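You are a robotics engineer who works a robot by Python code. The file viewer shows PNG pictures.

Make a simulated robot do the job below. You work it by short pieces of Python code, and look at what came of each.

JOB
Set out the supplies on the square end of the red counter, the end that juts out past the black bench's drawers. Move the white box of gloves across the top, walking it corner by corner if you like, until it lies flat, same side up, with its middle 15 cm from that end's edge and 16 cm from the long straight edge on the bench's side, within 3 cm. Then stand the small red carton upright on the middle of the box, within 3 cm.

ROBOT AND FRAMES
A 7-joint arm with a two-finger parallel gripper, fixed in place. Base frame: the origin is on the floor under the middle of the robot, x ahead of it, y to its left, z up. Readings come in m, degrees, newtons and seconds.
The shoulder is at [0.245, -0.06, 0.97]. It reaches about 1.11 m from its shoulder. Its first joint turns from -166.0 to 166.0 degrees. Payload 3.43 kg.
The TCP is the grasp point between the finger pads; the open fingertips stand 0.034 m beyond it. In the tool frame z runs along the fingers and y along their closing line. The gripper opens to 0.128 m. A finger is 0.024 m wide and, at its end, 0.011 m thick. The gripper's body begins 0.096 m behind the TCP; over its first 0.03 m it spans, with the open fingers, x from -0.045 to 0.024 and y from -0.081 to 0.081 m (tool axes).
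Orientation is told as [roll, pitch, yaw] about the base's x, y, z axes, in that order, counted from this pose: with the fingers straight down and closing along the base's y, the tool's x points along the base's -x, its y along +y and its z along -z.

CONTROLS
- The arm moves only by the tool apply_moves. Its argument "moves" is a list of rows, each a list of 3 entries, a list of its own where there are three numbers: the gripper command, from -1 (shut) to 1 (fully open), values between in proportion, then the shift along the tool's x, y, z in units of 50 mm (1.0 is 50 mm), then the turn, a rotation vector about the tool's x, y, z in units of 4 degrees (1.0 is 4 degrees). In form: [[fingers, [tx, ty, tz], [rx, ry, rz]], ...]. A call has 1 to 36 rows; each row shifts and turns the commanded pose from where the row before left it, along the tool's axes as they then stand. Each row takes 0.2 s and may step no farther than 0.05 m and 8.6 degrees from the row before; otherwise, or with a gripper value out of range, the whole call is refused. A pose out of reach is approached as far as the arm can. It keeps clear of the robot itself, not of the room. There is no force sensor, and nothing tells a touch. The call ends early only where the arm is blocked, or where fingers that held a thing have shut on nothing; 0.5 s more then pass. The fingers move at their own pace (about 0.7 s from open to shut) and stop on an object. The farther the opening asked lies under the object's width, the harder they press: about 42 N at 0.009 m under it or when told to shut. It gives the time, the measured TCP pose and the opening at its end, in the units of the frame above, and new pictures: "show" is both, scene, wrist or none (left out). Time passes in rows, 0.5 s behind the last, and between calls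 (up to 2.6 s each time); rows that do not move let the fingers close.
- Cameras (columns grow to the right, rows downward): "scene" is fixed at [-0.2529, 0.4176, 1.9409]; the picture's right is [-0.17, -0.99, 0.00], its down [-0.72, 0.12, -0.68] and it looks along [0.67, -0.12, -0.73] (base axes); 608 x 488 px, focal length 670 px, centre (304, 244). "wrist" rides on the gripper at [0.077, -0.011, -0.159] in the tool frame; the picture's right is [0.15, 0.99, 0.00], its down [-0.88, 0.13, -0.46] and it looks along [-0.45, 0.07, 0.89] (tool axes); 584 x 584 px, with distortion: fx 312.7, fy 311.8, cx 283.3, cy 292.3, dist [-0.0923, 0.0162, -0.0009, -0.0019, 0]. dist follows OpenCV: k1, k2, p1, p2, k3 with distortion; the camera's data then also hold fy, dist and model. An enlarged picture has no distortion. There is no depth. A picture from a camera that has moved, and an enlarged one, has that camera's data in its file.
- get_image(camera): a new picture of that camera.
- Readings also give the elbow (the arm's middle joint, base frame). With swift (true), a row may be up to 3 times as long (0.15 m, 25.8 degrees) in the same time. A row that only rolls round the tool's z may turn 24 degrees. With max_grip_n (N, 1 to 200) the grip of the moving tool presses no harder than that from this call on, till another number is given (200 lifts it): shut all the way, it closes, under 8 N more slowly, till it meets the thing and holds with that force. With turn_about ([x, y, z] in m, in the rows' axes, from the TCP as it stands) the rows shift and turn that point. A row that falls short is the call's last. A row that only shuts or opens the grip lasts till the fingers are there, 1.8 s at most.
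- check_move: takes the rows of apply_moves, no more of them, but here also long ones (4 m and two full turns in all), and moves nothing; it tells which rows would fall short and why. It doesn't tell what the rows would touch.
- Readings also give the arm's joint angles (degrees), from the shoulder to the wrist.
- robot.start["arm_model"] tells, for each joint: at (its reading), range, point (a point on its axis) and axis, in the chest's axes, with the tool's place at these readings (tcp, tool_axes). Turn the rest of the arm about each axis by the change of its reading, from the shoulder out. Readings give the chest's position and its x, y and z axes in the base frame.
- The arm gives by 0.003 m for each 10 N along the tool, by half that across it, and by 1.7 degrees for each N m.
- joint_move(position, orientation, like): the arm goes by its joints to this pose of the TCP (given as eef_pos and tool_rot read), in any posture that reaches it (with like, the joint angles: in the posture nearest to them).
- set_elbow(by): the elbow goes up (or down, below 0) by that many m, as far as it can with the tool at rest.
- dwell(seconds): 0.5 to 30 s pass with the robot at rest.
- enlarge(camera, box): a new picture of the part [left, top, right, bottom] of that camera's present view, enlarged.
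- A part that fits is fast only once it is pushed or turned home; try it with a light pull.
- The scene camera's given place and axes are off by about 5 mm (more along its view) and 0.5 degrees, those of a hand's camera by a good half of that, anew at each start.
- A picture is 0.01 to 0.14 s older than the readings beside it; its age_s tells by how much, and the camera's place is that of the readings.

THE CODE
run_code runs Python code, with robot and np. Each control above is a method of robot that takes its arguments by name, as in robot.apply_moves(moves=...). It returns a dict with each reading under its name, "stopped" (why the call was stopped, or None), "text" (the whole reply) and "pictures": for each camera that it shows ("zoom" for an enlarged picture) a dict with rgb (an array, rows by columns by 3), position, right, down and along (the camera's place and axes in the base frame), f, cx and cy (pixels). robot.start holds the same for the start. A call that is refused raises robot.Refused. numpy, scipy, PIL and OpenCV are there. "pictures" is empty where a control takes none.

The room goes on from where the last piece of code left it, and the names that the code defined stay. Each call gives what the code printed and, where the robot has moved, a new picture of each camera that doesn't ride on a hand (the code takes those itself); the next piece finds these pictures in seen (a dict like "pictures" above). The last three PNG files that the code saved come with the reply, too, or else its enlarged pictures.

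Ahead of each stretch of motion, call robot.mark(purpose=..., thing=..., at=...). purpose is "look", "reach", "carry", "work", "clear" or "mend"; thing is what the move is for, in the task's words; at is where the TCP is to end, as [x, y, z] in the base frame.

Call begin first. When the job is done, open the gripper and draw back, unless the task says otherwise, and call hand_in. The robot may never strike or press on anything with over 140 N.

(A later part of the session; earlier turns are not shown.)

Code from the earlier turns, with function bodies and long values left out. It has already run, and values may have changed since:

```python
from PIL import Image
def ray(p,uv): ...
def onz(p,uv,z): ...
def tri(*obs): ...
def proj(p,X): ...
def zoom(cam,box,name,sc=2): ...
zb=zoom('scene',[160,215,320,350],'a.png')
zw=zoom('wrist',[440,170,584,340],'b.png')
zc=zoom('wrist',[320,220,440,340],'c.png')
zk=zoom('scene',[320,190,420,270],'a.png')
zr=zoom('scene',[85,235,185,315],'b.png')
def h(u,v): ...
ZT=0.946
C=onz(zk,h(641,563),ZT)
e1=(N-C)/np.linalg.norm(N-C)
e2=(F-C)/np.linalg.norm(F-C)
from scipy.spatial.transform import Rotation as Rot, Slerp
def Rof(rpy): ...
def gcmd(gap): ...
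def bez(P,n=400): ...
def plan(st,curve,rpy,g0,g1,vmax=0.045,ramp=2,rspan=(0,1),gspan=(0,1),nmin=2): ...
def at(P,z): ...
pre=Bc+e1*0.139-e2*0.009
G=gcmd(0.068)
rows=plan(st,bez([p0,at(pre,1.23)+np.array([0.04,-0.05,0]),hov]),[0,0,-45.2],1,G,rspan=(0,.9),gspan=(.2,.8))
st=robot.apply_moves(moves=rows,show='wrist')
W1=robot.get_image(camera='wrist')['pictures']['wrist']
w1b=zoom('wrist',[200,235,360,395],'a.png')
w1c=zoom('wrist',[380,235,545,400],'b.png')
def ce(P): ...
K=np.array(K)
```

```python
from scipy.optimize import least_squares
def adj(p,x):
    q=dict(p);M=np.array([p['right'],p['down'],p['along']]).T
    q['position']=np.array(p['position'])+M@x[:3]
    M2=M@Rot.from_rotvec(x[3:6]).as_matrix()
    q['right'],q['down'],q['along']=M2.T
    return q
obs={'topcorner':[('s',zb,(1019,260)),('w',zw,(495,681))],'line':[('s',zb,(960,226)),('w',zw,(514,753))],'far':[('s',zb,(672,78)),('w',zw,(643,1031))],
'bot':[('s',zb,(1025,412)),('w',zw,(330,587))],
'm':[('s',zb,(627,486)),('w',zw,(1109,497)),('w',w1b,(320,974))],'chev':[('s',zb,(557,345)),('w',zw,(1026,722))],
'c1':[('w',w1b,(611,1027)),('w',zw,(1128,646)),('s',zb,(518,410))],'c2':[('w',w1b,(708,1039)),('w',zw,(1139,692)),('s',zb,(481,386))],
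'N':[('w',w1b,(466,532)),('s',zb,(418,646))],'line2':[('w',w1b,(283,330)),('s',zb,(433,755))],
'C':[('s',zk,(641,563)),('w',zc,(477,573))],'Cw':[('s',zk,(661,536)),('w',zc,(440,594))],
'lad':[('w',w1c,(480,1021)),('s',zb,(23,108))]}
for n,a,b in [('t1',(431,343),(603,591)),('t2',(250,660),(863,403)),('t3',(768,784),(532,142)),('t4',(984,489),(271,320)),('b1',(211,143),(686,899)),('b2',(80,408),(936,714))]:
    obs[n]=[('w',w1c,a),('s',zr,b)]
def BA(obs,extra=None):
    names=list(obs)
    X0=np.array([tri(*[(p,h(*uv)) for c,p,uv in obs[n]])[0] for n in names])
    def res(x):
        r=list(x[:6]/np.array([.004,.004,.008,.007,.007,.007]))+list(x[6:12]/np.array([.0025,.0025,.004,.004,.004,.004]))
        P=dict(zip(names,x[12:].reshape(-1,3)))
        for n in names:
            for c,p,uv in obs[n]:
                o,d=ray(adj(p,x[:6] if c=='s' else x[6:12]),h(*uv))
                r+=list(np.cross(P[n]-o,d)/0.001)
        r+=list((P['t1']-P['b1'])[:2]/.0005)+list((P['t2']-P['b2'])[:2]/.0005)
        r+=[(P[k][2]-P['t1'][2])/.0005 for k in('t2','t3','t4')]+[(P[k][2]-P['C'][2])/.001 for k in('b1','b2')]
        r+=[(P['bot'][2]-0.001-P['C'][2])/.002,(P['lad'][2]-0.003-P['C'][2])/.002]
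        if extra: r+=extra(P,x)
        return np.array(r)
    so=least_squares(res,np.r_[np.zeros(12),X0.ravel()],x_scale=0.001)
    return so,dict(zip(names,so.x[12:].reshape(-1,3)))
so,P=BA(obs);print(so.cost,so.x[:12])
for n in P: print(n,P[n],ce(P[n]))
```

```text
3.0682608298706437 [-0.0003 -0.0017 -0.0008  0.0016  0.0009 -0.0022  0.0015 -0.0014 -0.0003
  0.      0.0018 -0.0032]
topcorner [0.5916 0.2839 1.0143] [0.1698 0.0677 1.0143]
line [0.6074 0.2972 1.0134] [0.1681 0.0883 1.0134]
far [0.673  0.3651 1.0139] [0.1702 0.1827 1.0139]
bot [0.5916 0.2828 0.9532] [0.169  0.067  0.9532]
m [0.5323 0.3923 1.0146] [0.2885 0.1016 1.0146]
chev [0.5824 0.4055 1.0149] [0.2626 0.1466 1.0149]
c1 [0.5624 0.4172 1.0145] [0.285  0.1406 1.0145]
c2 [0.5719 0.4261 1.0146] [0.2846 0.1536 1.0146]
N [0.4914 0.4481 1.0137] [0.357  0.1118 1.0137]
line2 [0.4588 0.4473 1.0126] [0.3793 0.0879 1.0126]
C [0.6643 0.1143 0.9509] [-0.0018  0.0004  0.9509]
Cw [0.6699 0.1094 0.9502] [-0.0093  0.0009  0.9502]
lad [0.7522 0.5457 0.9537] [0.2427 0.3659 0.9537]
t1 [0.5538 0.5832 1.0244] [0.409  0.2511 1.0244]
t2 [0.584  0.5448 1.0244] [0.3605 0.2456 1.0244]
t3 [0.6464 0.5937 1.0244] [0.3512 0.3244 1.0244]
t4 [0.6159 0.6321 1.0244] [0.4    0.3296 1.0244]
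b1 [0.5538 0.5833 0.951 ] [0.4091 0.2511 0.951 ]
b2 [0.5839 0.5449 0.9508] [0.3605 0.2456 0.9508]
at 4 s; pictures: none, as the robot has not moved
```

```python
xs,xw=so.x[:6],so.x[6:12]; ZT=0.951; ZB=1.0142
def ec(a,b,z): return at(C+a*e1+b*e2,z)
YAW=[0,0,-45.2]
p0=np.array(st['eef_pos']); p1=ec(0.400,0.118,0.999)
robot.mark(purpose='reach',thing='white box of gloves',at=p1.tolist())
st=robot.apply_moves(moves=plan(st,bez([p0,ec(0.413,0.118,1.005),p1]),YAW,G,G,vmax=0.03));print(st['text'],ce(np.array(st['eef_pos'])))
if st['stopped'] is None and np.linalg.norm(np.array(st['eef_pos'])-p1)<0.005:
    p2=ec(0.273,0.144,0.999)
    robot.mark(purpose='work',thing='white box of gloves',at=p2.tolist())
    st=robot.apply_moves(moves=plan(st,bez([st['eef_pos'],p2]),YAW,G,G,vmax=0.013));print(st['text'],ce(np.array(st['eef_pos'])))
W2=robot.get_image(camera='wrist')['pictures']['wrist']
Image.fromarray(W2['rgb']).resize((1168,1168),Image.LANCZOS).save('a.png')
zb2=zoom('scene',[190,180,370,325],'b.png')
```

```text
clock: 5.5
eef_pos: [0.4622, 0.4808, 0.9974]
tool_rot: [0.0, -0.1, -45.1]
finger_gap: 0.0689
joint angles: [-46.8, 23.6, 37.6, 93.3, 34.9, 63.2, 95.2]
elbow: [0.3724, 0.1129, 1.3719]
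joints allow a turn about the tool's z of: [100.0, -300.0]
chest position: [0.2584, 0.0002, 0.9658]
chest axes: [[0.9999, 0.0003, -0.0137], [-0.0003, 1.0, 0.0], [0.0137, 0.0, 0.9999]] [0.4007 0.1139 0.9974]
clock: 8.3
eef_pos: [0.5733, 0.4113, 0.999]
tool_rot: [-0.1, 0.0, -45.5]
finger_gap: 0.0689
joint angles: [-34.4, 21.0, 34.1, 95.9, 28.1, 63.4, 86.7]
elbow: [0.3924, 0.0696, 1.3814]
joints allow a turn about the tool's z of: [110.0, -310.0]
chest position: [0.2585, 0.0002, 0.9658]
chest axes: [[0.9999, 0.0002, -0.0137], [-0.0002, 1.0, 0.0], [0.0137, 0.0, 0.9999]] [0.2732 0.1442 0.999 ]
at 8 s; pictures: scene, a.png, b.png
```

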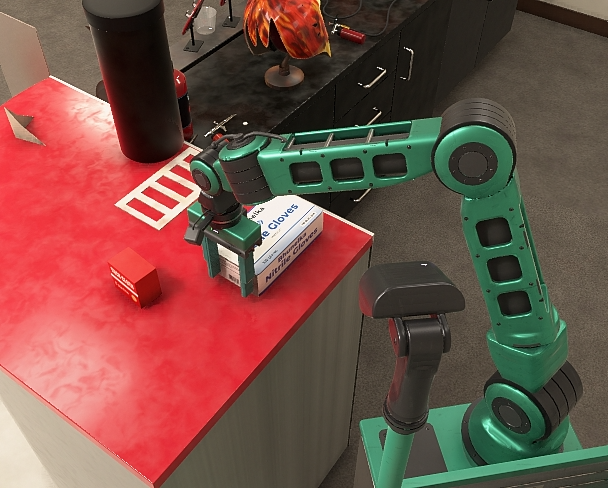

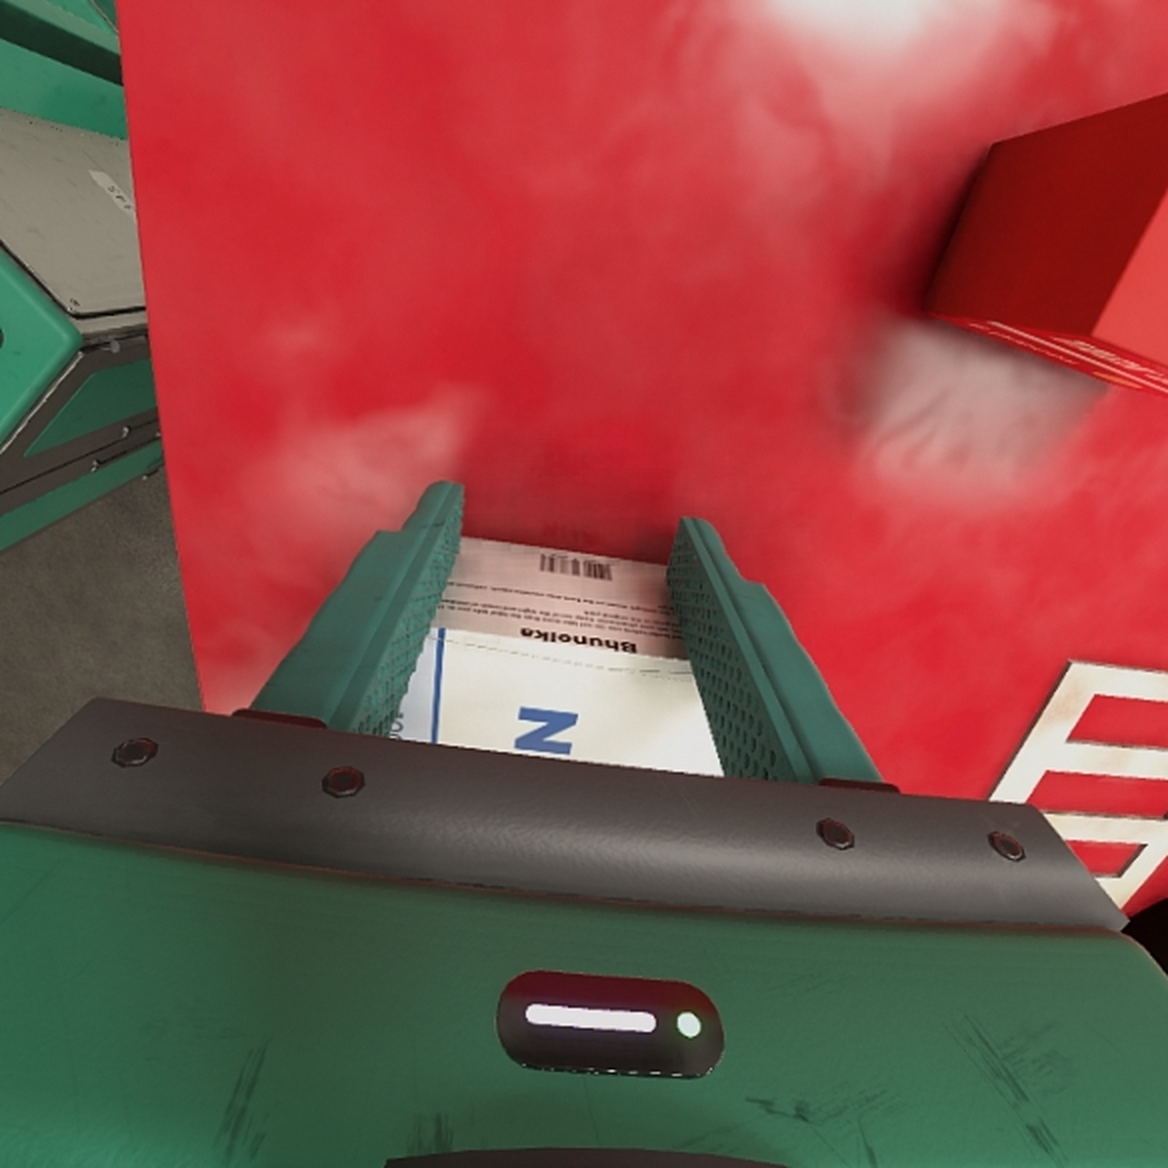

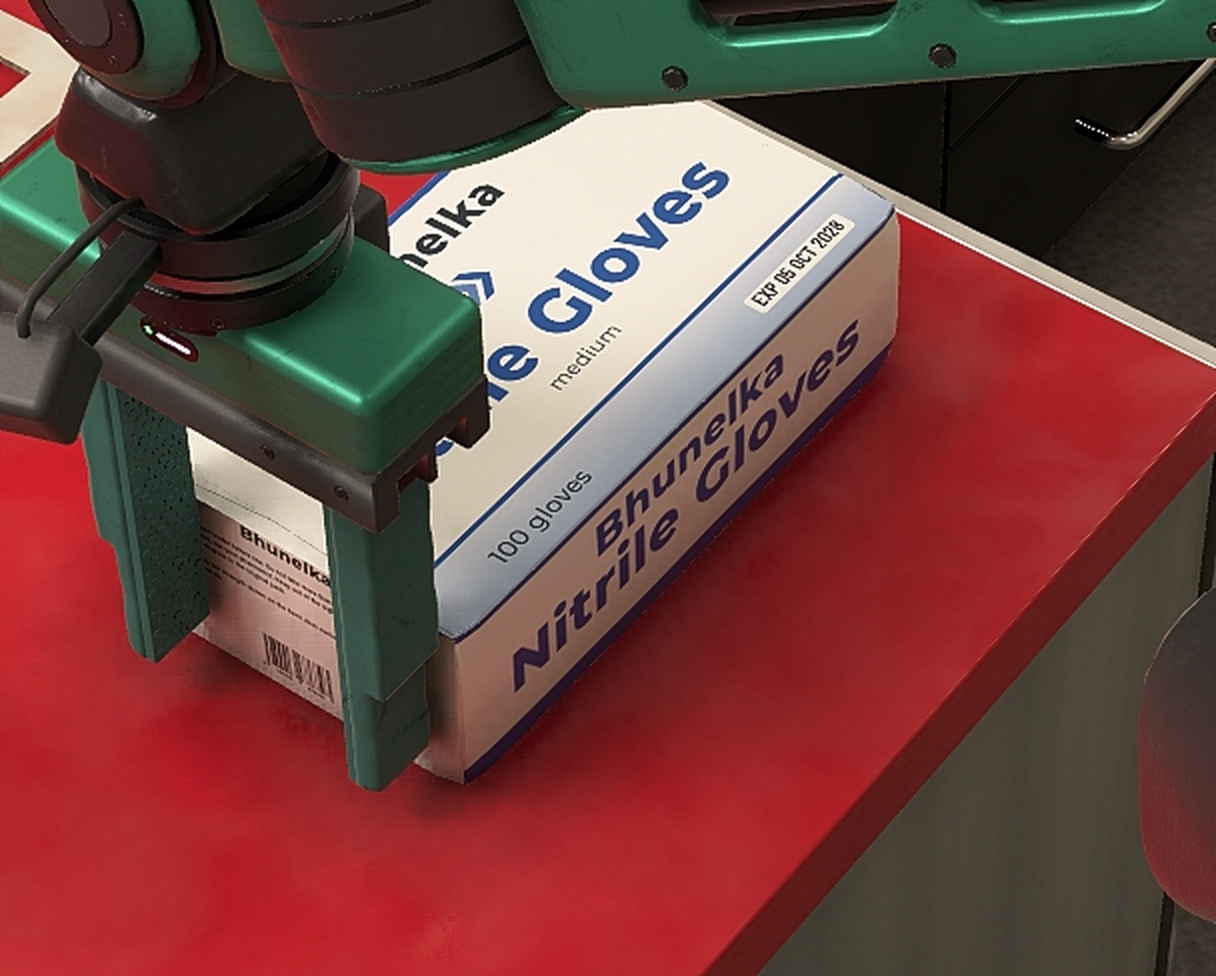

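```python
A_=adj(zb,xs);B_=adj(zb2,xs)
Bo=np.array([onz(A_,h(*q),ZB) for q in [(1019,260),(672,78),(143,568),(508,792)]]);Bc0=Bo.mean(0)
pa=np.array([onz(A_,h(*q),ZB) for q in [(1019,260),(960,226),(627,486),(557,345),(508,792)]])
pb=np.array([onz(B_,h(*q),ZB) for q in [(893,205),(841,175),(555,390),(489,272),(455,641)]])
r,e=Rot.align_vectors(pb-pb.mean(0),pa-pa.mean(0));Bc1=r.apply(Bc0-pa.mean(0))+pb.mean(0)
print(np.degrees(r.as_rotvec()),e,Bc1,ce(Bc1),ce(Bc0))
W2a=adj(W2,xw)
print('b1',tri((W2a,h(993,144)),(adj(w1c,xw),h(211,143))),'t2',tri((W2a,h(1092,332)),(adj(w1c,xw),h(250,660))))
Kc=np.mean([P[k] for k in('t1','t2','t3','t4')],0);d=P['t3']+P['t4']-P['t1']-P['t2'];ky=np.degrees(np.arctan2(d[1],d[0]))-90;print(Kc,ky,ce(Kc))
p0=np.array(st['eef_pos']);kh=at(Kc,1.085)
cur=bez([p0,ec(0.30,0.144,1.04),ec(0.31,0.16,1.13),at(Kc,1.15),kh])
rows=plan(st,cur,[0,0,ky],G,1,gspan=(0.2,0.8),vmax=0.04)
print(len(rows),np.array([ce(c) for c in cur[::40]]))
print(robot.check_move(moves=rows+[[1,[0,0,1.5],[0,0,0]]])['text'])
```

```text
[ 0.     -0.     -0.5972] 0.000985555994762178 [0.6599 0.3306 1.0142] [0.1549 0.1491 1.0142] [0.274  0.1247 1.0142]
b1 (array([0.555 , 0.5841, 0.95  ]), [np.float64(0.0006814363043838487), np.float64(0.000681436304384089)]) t2 (array([0.5843, 0.5449, 1.0251]), [np.float64(0.000579228393854487), np.float64(0.0005792283938543733)])
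[0.6    0.5885 1.0244] -51.85192622736693 [0.3802 0.2877 1.0244]
9 [[0.2732 0.1442 0.999 ]
 [0.2831 0.1452 1.0179]
 [0.2926 0.1501 1.04  ]
 [0.3027 0.1599 1.0628]
 [0.3142 0.175  1.084 ]
 [0.3271 0.1947 1.1017]
 [0.3409 0.2178 1.114 ]
 [0.3548 0.242  1.1196]
 [0.3673 0.2644 1.1171]
 [0.3766 0.2812 1.1056]]
every row is in reach
at 8 s; pictures: scene
```

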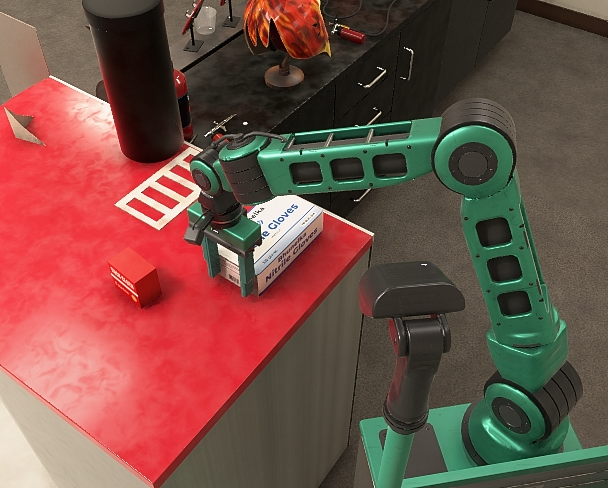

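```python
Kc=Kc+np.array([0.0005,0.0003,0]);ZG=1.008;kg=at(Kc,ZG)
cur=np.vstack([bez([p0,ec(0.30,0.144,1.04),ec(0.31,0.16,1.12),at(Kc,1.14),at(Kc,1.07)]),bez([at(Kc,1.07),kg])[1:]])
rows=plan(st,cur,[0,0,ky],G,1,gspan=(0.1,0.45),rspan=(0.1,0.7),vmax=0.032,ramp=3)
robot.mark(purpose='reach',thing='small red carton',at=kg.tolist())
st=robot.apply_moves(moves=rows);print(st['text'],kg)
W3=robot.get_image(camera='wrist')['pictures']['wrist']
Image.fromarray(W3['rgb']).resize((1168,1168),Image.LANCZOS).save('a.png')
```

```text
clock: 11.4
eef_pos: [0.601, 0.5876, 1.0091]
tool_rot: [0.1, 0.3, -51.7]
finger_gap: 0.1277
joint angles: [-63.2, 43.0, 8.0, 53.6, 41.2, 80.9, 79.9]
elbow: [0.3921, 0.2432, 1.2767]
joints allow a turn about the tool's z of: [140.0, -360.0]
chest position: [0.2585, 0.0002, 0.9658]
chest axes: [[0.9999, 0.0002, -0.0137], [-0.0002, 1.0, -0.0001], [0.0137, 0.0001, 0.9999]] [0.6005 0.5888 1.008 ]
at 11 s; pictures: scene, a.png
```

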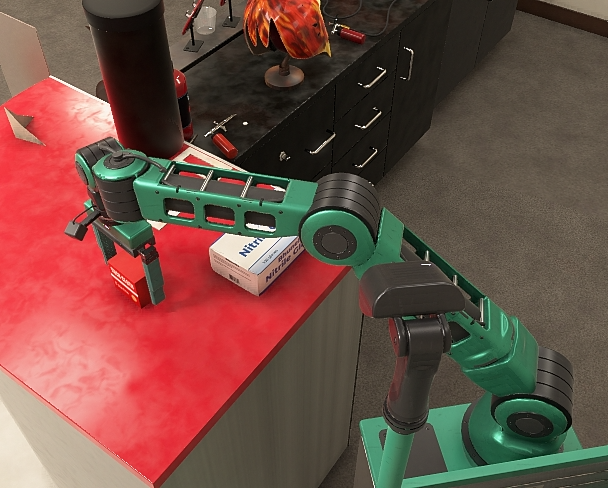

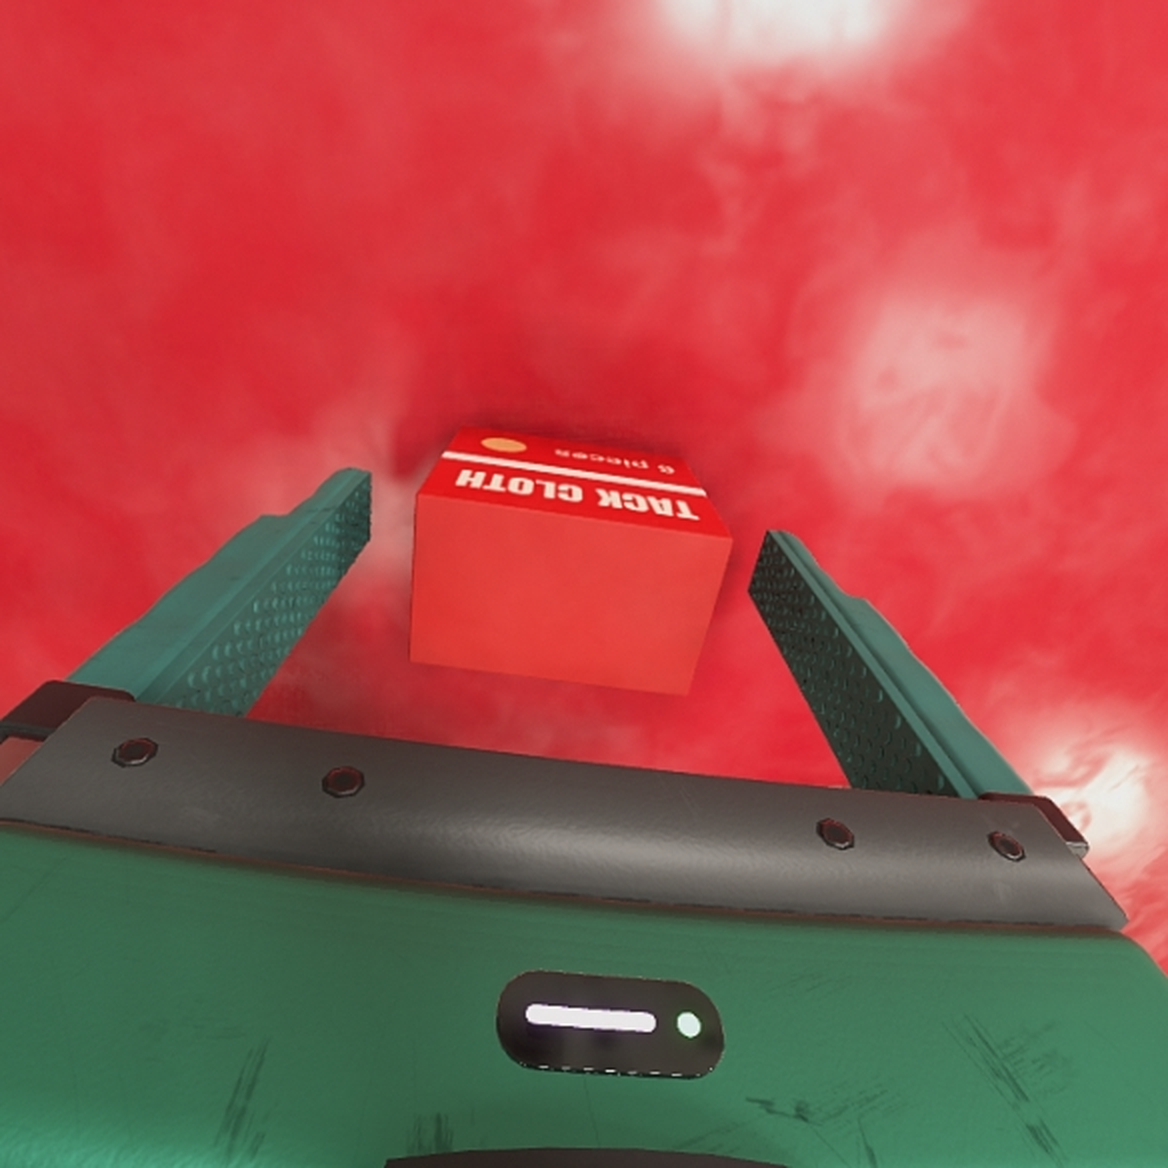

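```python
T=np.array([onz(adj(W3,xw),h(*q),1.0245) for q in [(416,492),(731,539),(688,694),(410,660)]]);print(T.mean(0))
st=robot.apply_moves(moves=[[-1,[0,0,0],[0,0,0]]],max_grip_n=18);print(st['text'])
if 0.074<st['finger_gap']<0.084:
    p0=np.array(st['eef_pos']);zg=p0[2]
    pl=at(Bc1,zg+0.0628)
    cur=np.vstack([bez([p0,at(p0,1.15),at(Bc1,1.17),at(Bc1,pl[2]+0.012)])])
    rows=plan(st,cur,[0,0,-45.7],-1,-1,rspan=(0.15,0.8),vmax=0.036,ramp=3)
    rows+=[[-1,[0,0,d/0.05],[0,0,0]] for d in (0.006,0.004,0.002)]
    robot.mark(purpose='carry',thing='small red carton',at=pl.tolist())
    st=robot.apply_moves(moves=rows);print(st['text'],pl)
W4=robot.get_image(camera='wrist')['pictures']['wrist']
Image.fromarray(W4['rgb']).resize((1168,1168),Image.LANCZOS).save('a.png')
zb3=zoom('scene',[195,175,345,300],'b.png')
```

```text
[0.5996 0.5909 1.0245]
clock: 14.5
eef_pos: [0.5996, 0.5877, 1.0099]
tool_rot: [0.1, 0.0, -51.7]
finger_gap: 0.0787
joint angles: [-63.5, 43.1, 7.5, 53.4, 41.1, 81.1, 79.9]
elbow: [0.3934, 0.2494, 1.2745]
joints allow a turn about the tool's z of: [140.0, -360.0]
chest position: [0.2584, 0.0002, 0.9658]
chest axes: [[0.9999, 0.0001, -0.0137], [-0.0001, 1.0, 0.0], [0.0137, 0.0, 0.9999]]
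clock: 17.9
eef_pos: [0.6587, 0.3297, 1.075]
tool_rot: [0.1, 0.0, -46.0]
finger_gap: 0.0786
joint angles: [-26.3, 16.8, 29.5, 89.3, 31.5, 73.0, 70.4]
elbow: [0.3857, 0.0339, 1.3986]
joints allow a turn about the tool's z of: [130.0, -310.0]
chest position: [0.2582, -0.0, 0.9658]
chest axes: [[0.9999, 0.0001, -0.0134], [-0.0001, 1.0, 0.0001], [0.0134, -0.0001, 0.9999]] [0.6599 0.3306 1.0727]
at 18 s; pictures: scene, a.png, b.png
```

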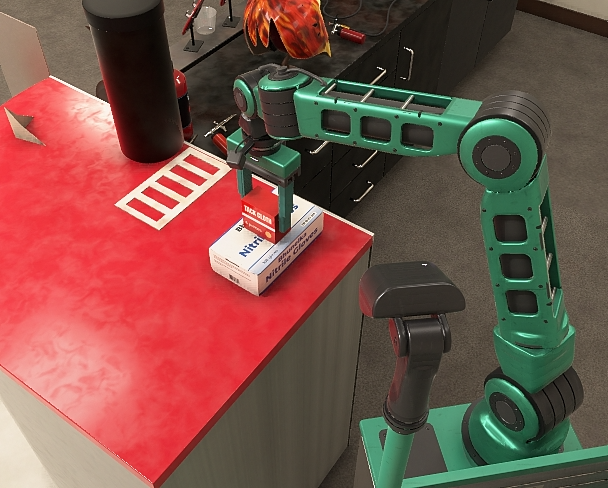

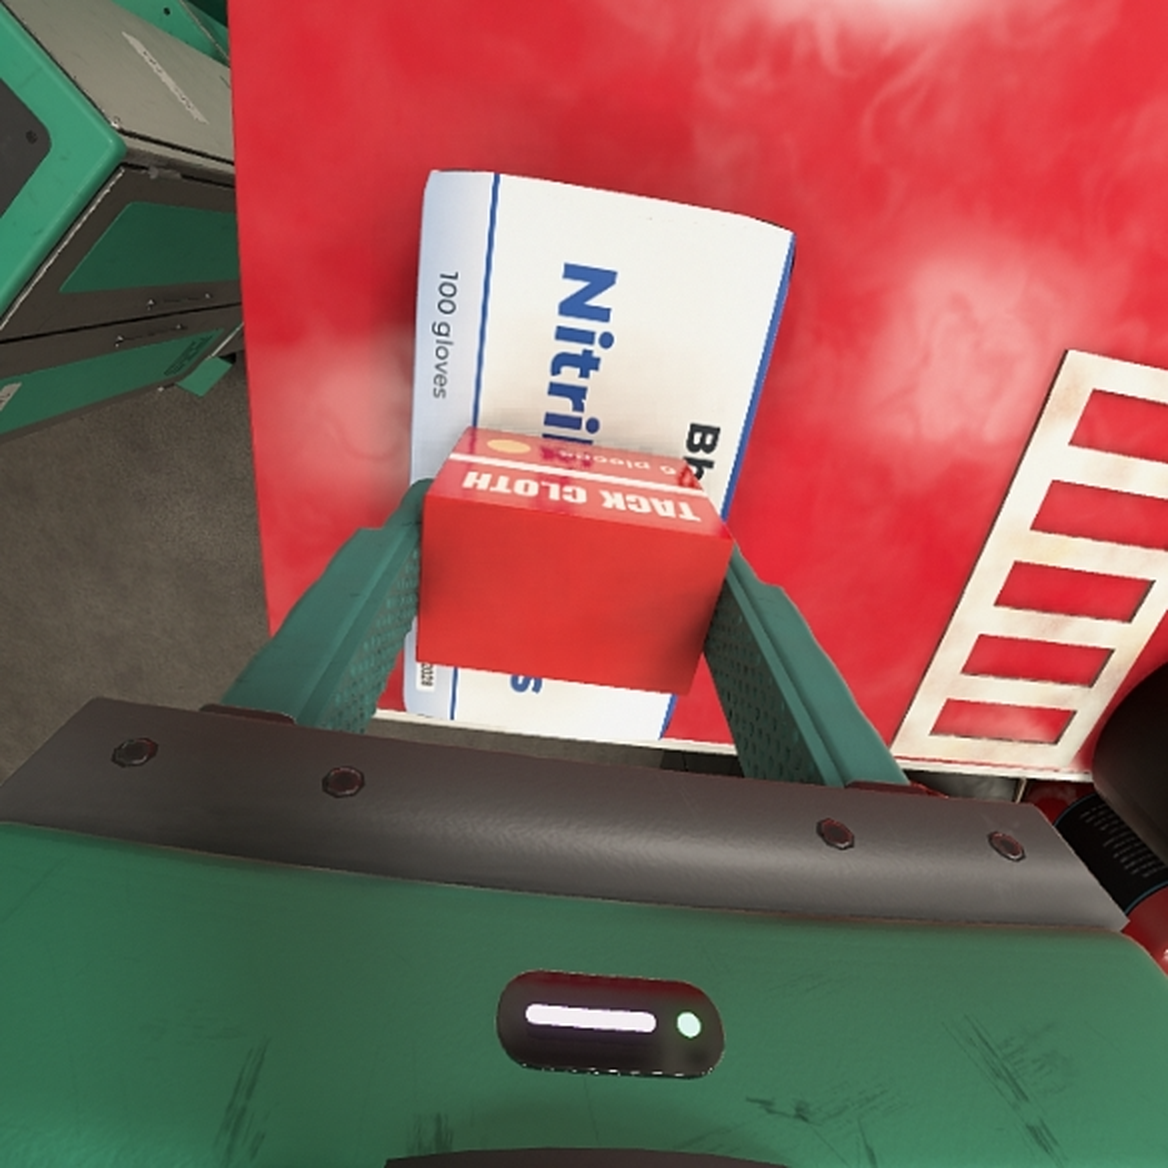

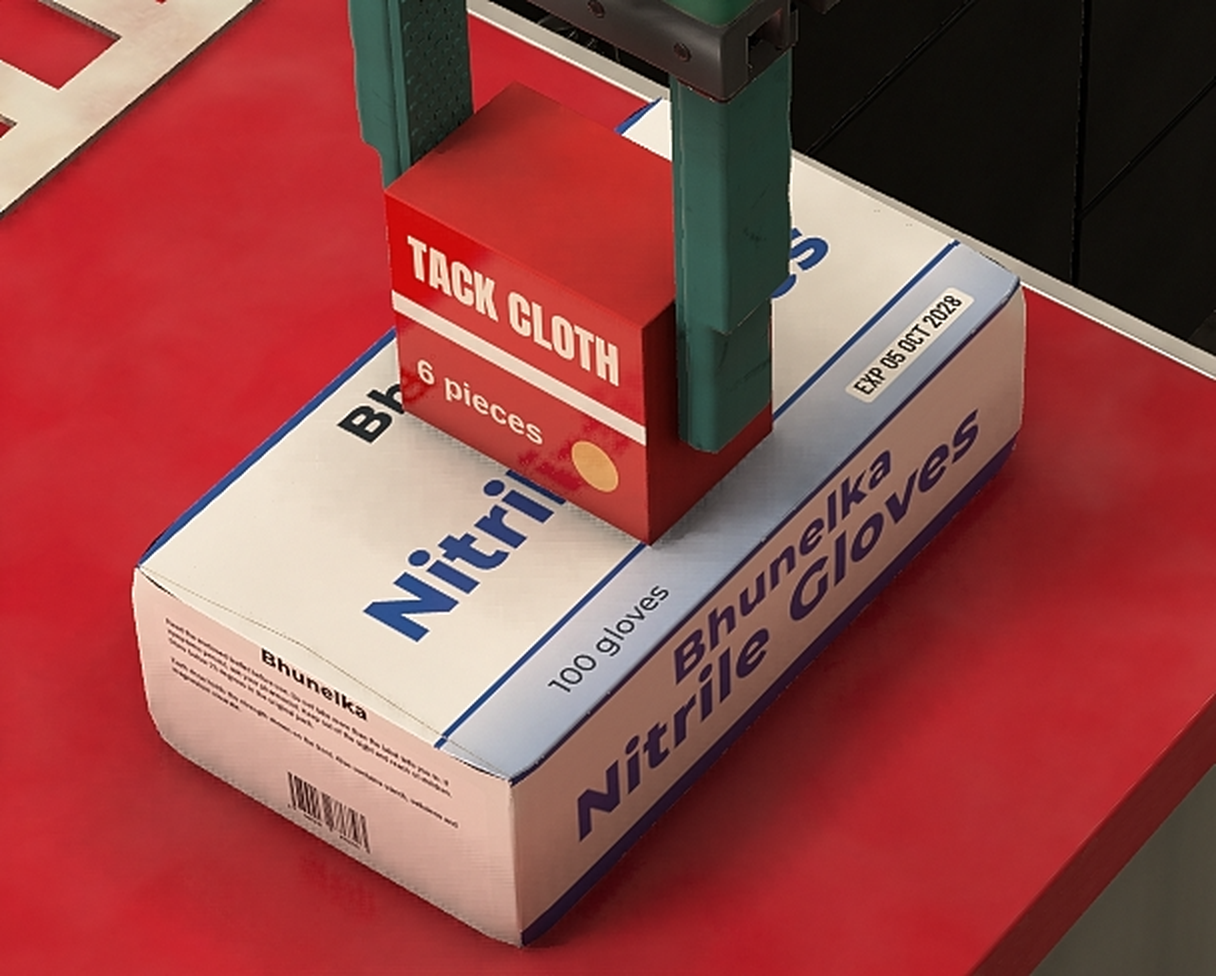

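```python
p0=np.array(st['eef_pos']);pe=at(p0+np.array([-0.02,-0.05,0]),1.23)
robot.mark(purpose='clear',thing='small red carton',at=pe.tolist())
rows=[[1,[0,0,0],[0,0,0]]]+plan(st,bez([p0,at(p0,1.17),at(p0,1.2),pe]),st['tool_rot'],1,1,vmax=0.04)
st=robot.apply_moves(moves=rows);print(st['text'])
W5=robot.get_image(camera='wrist')['pictures']['wrist']
Image.fromarray(W5['rgb']).resize((1168,1168),Image.LANCZOS).save('a.png')
zb4=zoom('scene',[195,175,345,300],'b.png')
```

```text
clock: 20.8
eef_pos: [0.6394, 0.2793, 1.225]
tool_rot: [0.1, 0.2, -46.0]
finger_gap: 0.128
joint angles: [-58.5, 9.9, -14.1, 76.2, 30.5, 94.1, 60.2]
elbow: [0.3129, 0.0344, 1.4102]
joints allow a turn about the tool's z of: [170.0, -340.0]
chest position: [0.2585, 0.0002, 0.9658]
chest axes: [[0.9999, 0.0, -0.0137], [0.0, 1.0, 0.0], [0.0137, 0.0, 0.9999]]
at 21 s; pictures: scene, a.png, b.png
```

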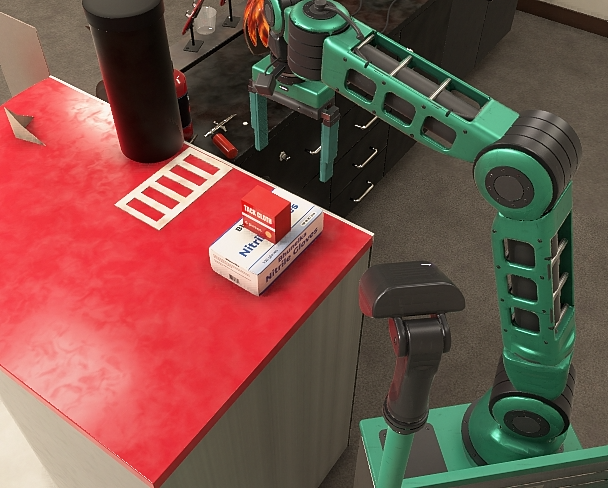

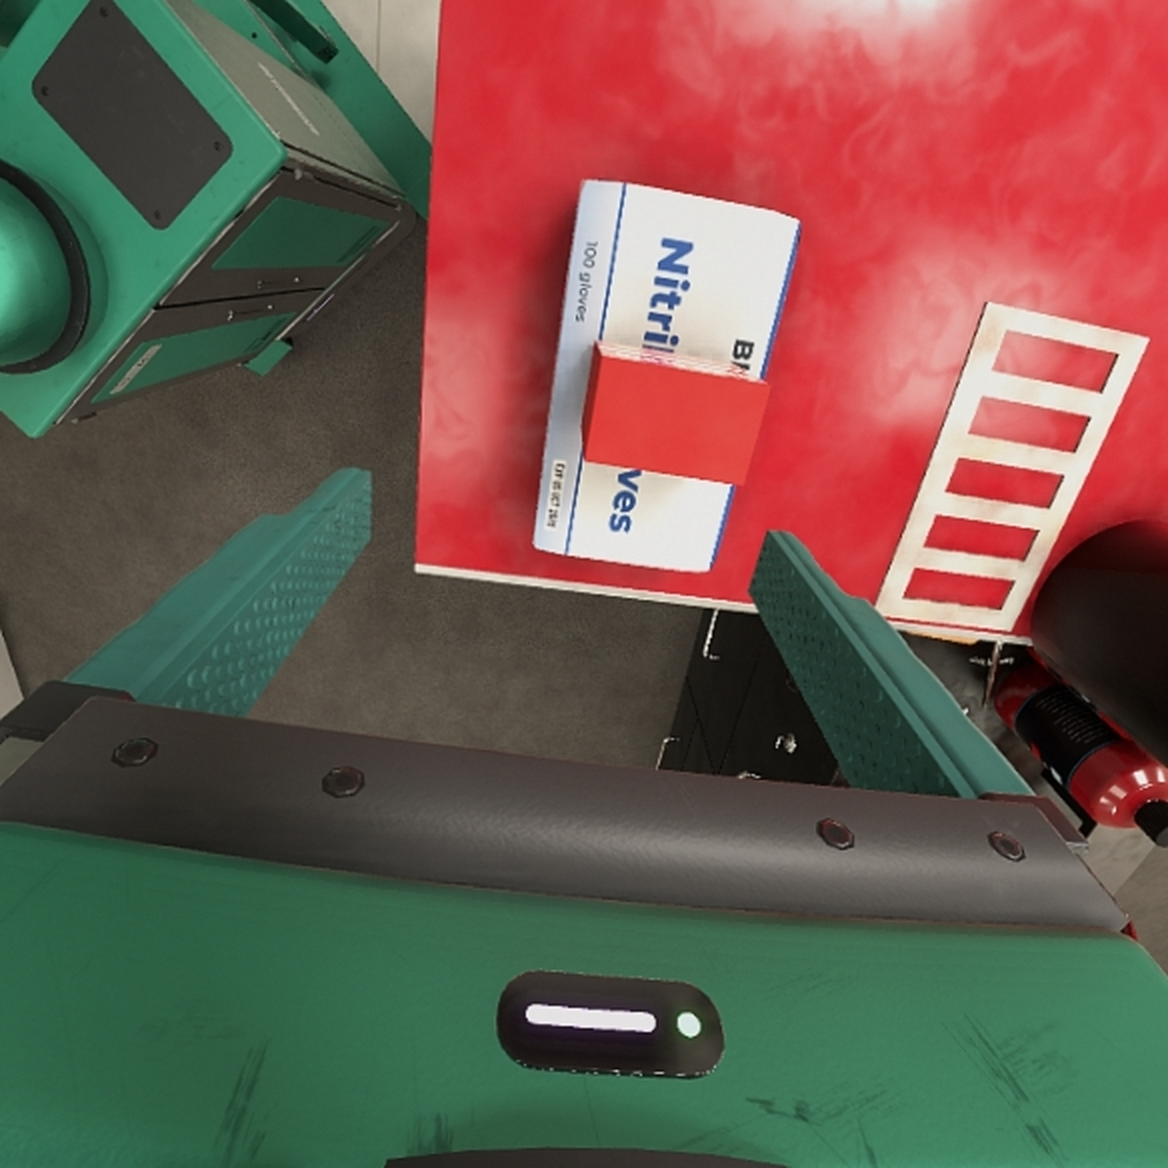

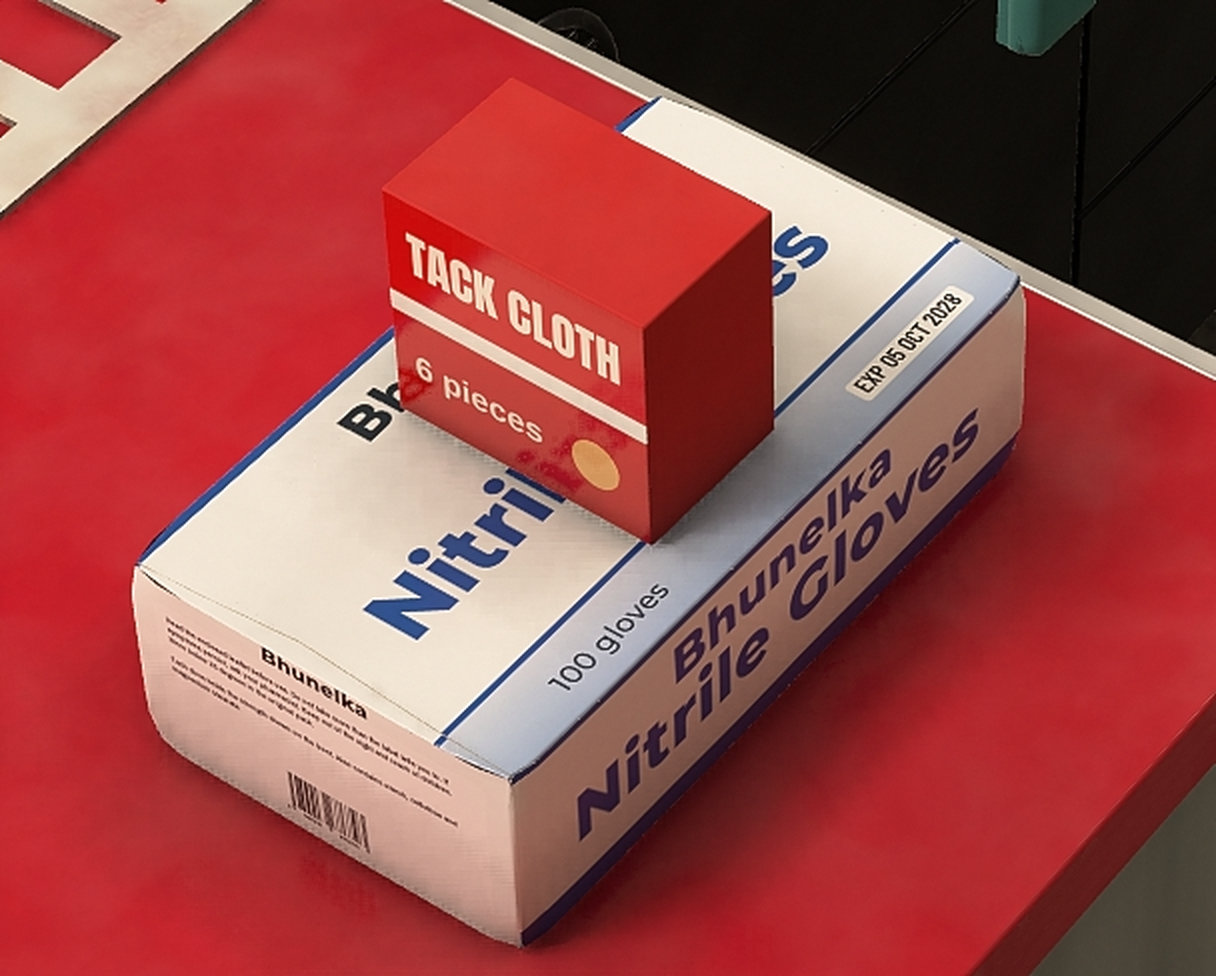

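```python
a=adj(zb4,xs);b=adj(W5,xw)
bs=np.mean([onz(a,h(*q),ZB) for q in [(1019,277),(658,97),(137,565),(512,782)]],0)
ks=np.mean([onz(a,h(*q),ZB+0.0745) for q in [(644,328),(771,211),(513,78),(383,190)]],0)
bw=np.mean([onz(b,h(*q),ZB) for q in [(583,181),(801,219),(712,571),(534,547)]],0)
kw=np.mean([onz(b,h(*q),ZB+0.0745) for q in [(603,355),(770,383),(744,484),(586,461)]],0)
cw=onz(b,h(416,564),ZT)
print(ce(bs)-ce(P['C']),ks-bs,ce(bw)-ce(cw),kw-bw)
```

```text
[0.1563 0.1485 0.0633] [-0.0006  0.0004  0.0745] [0.1571 0.1463 0.0632] [-0.0015  0.001   0.0745]
at 21 s; pictures: none, as the robot has not moved
```

Request:
hand_in()

```text
Handed in.
```

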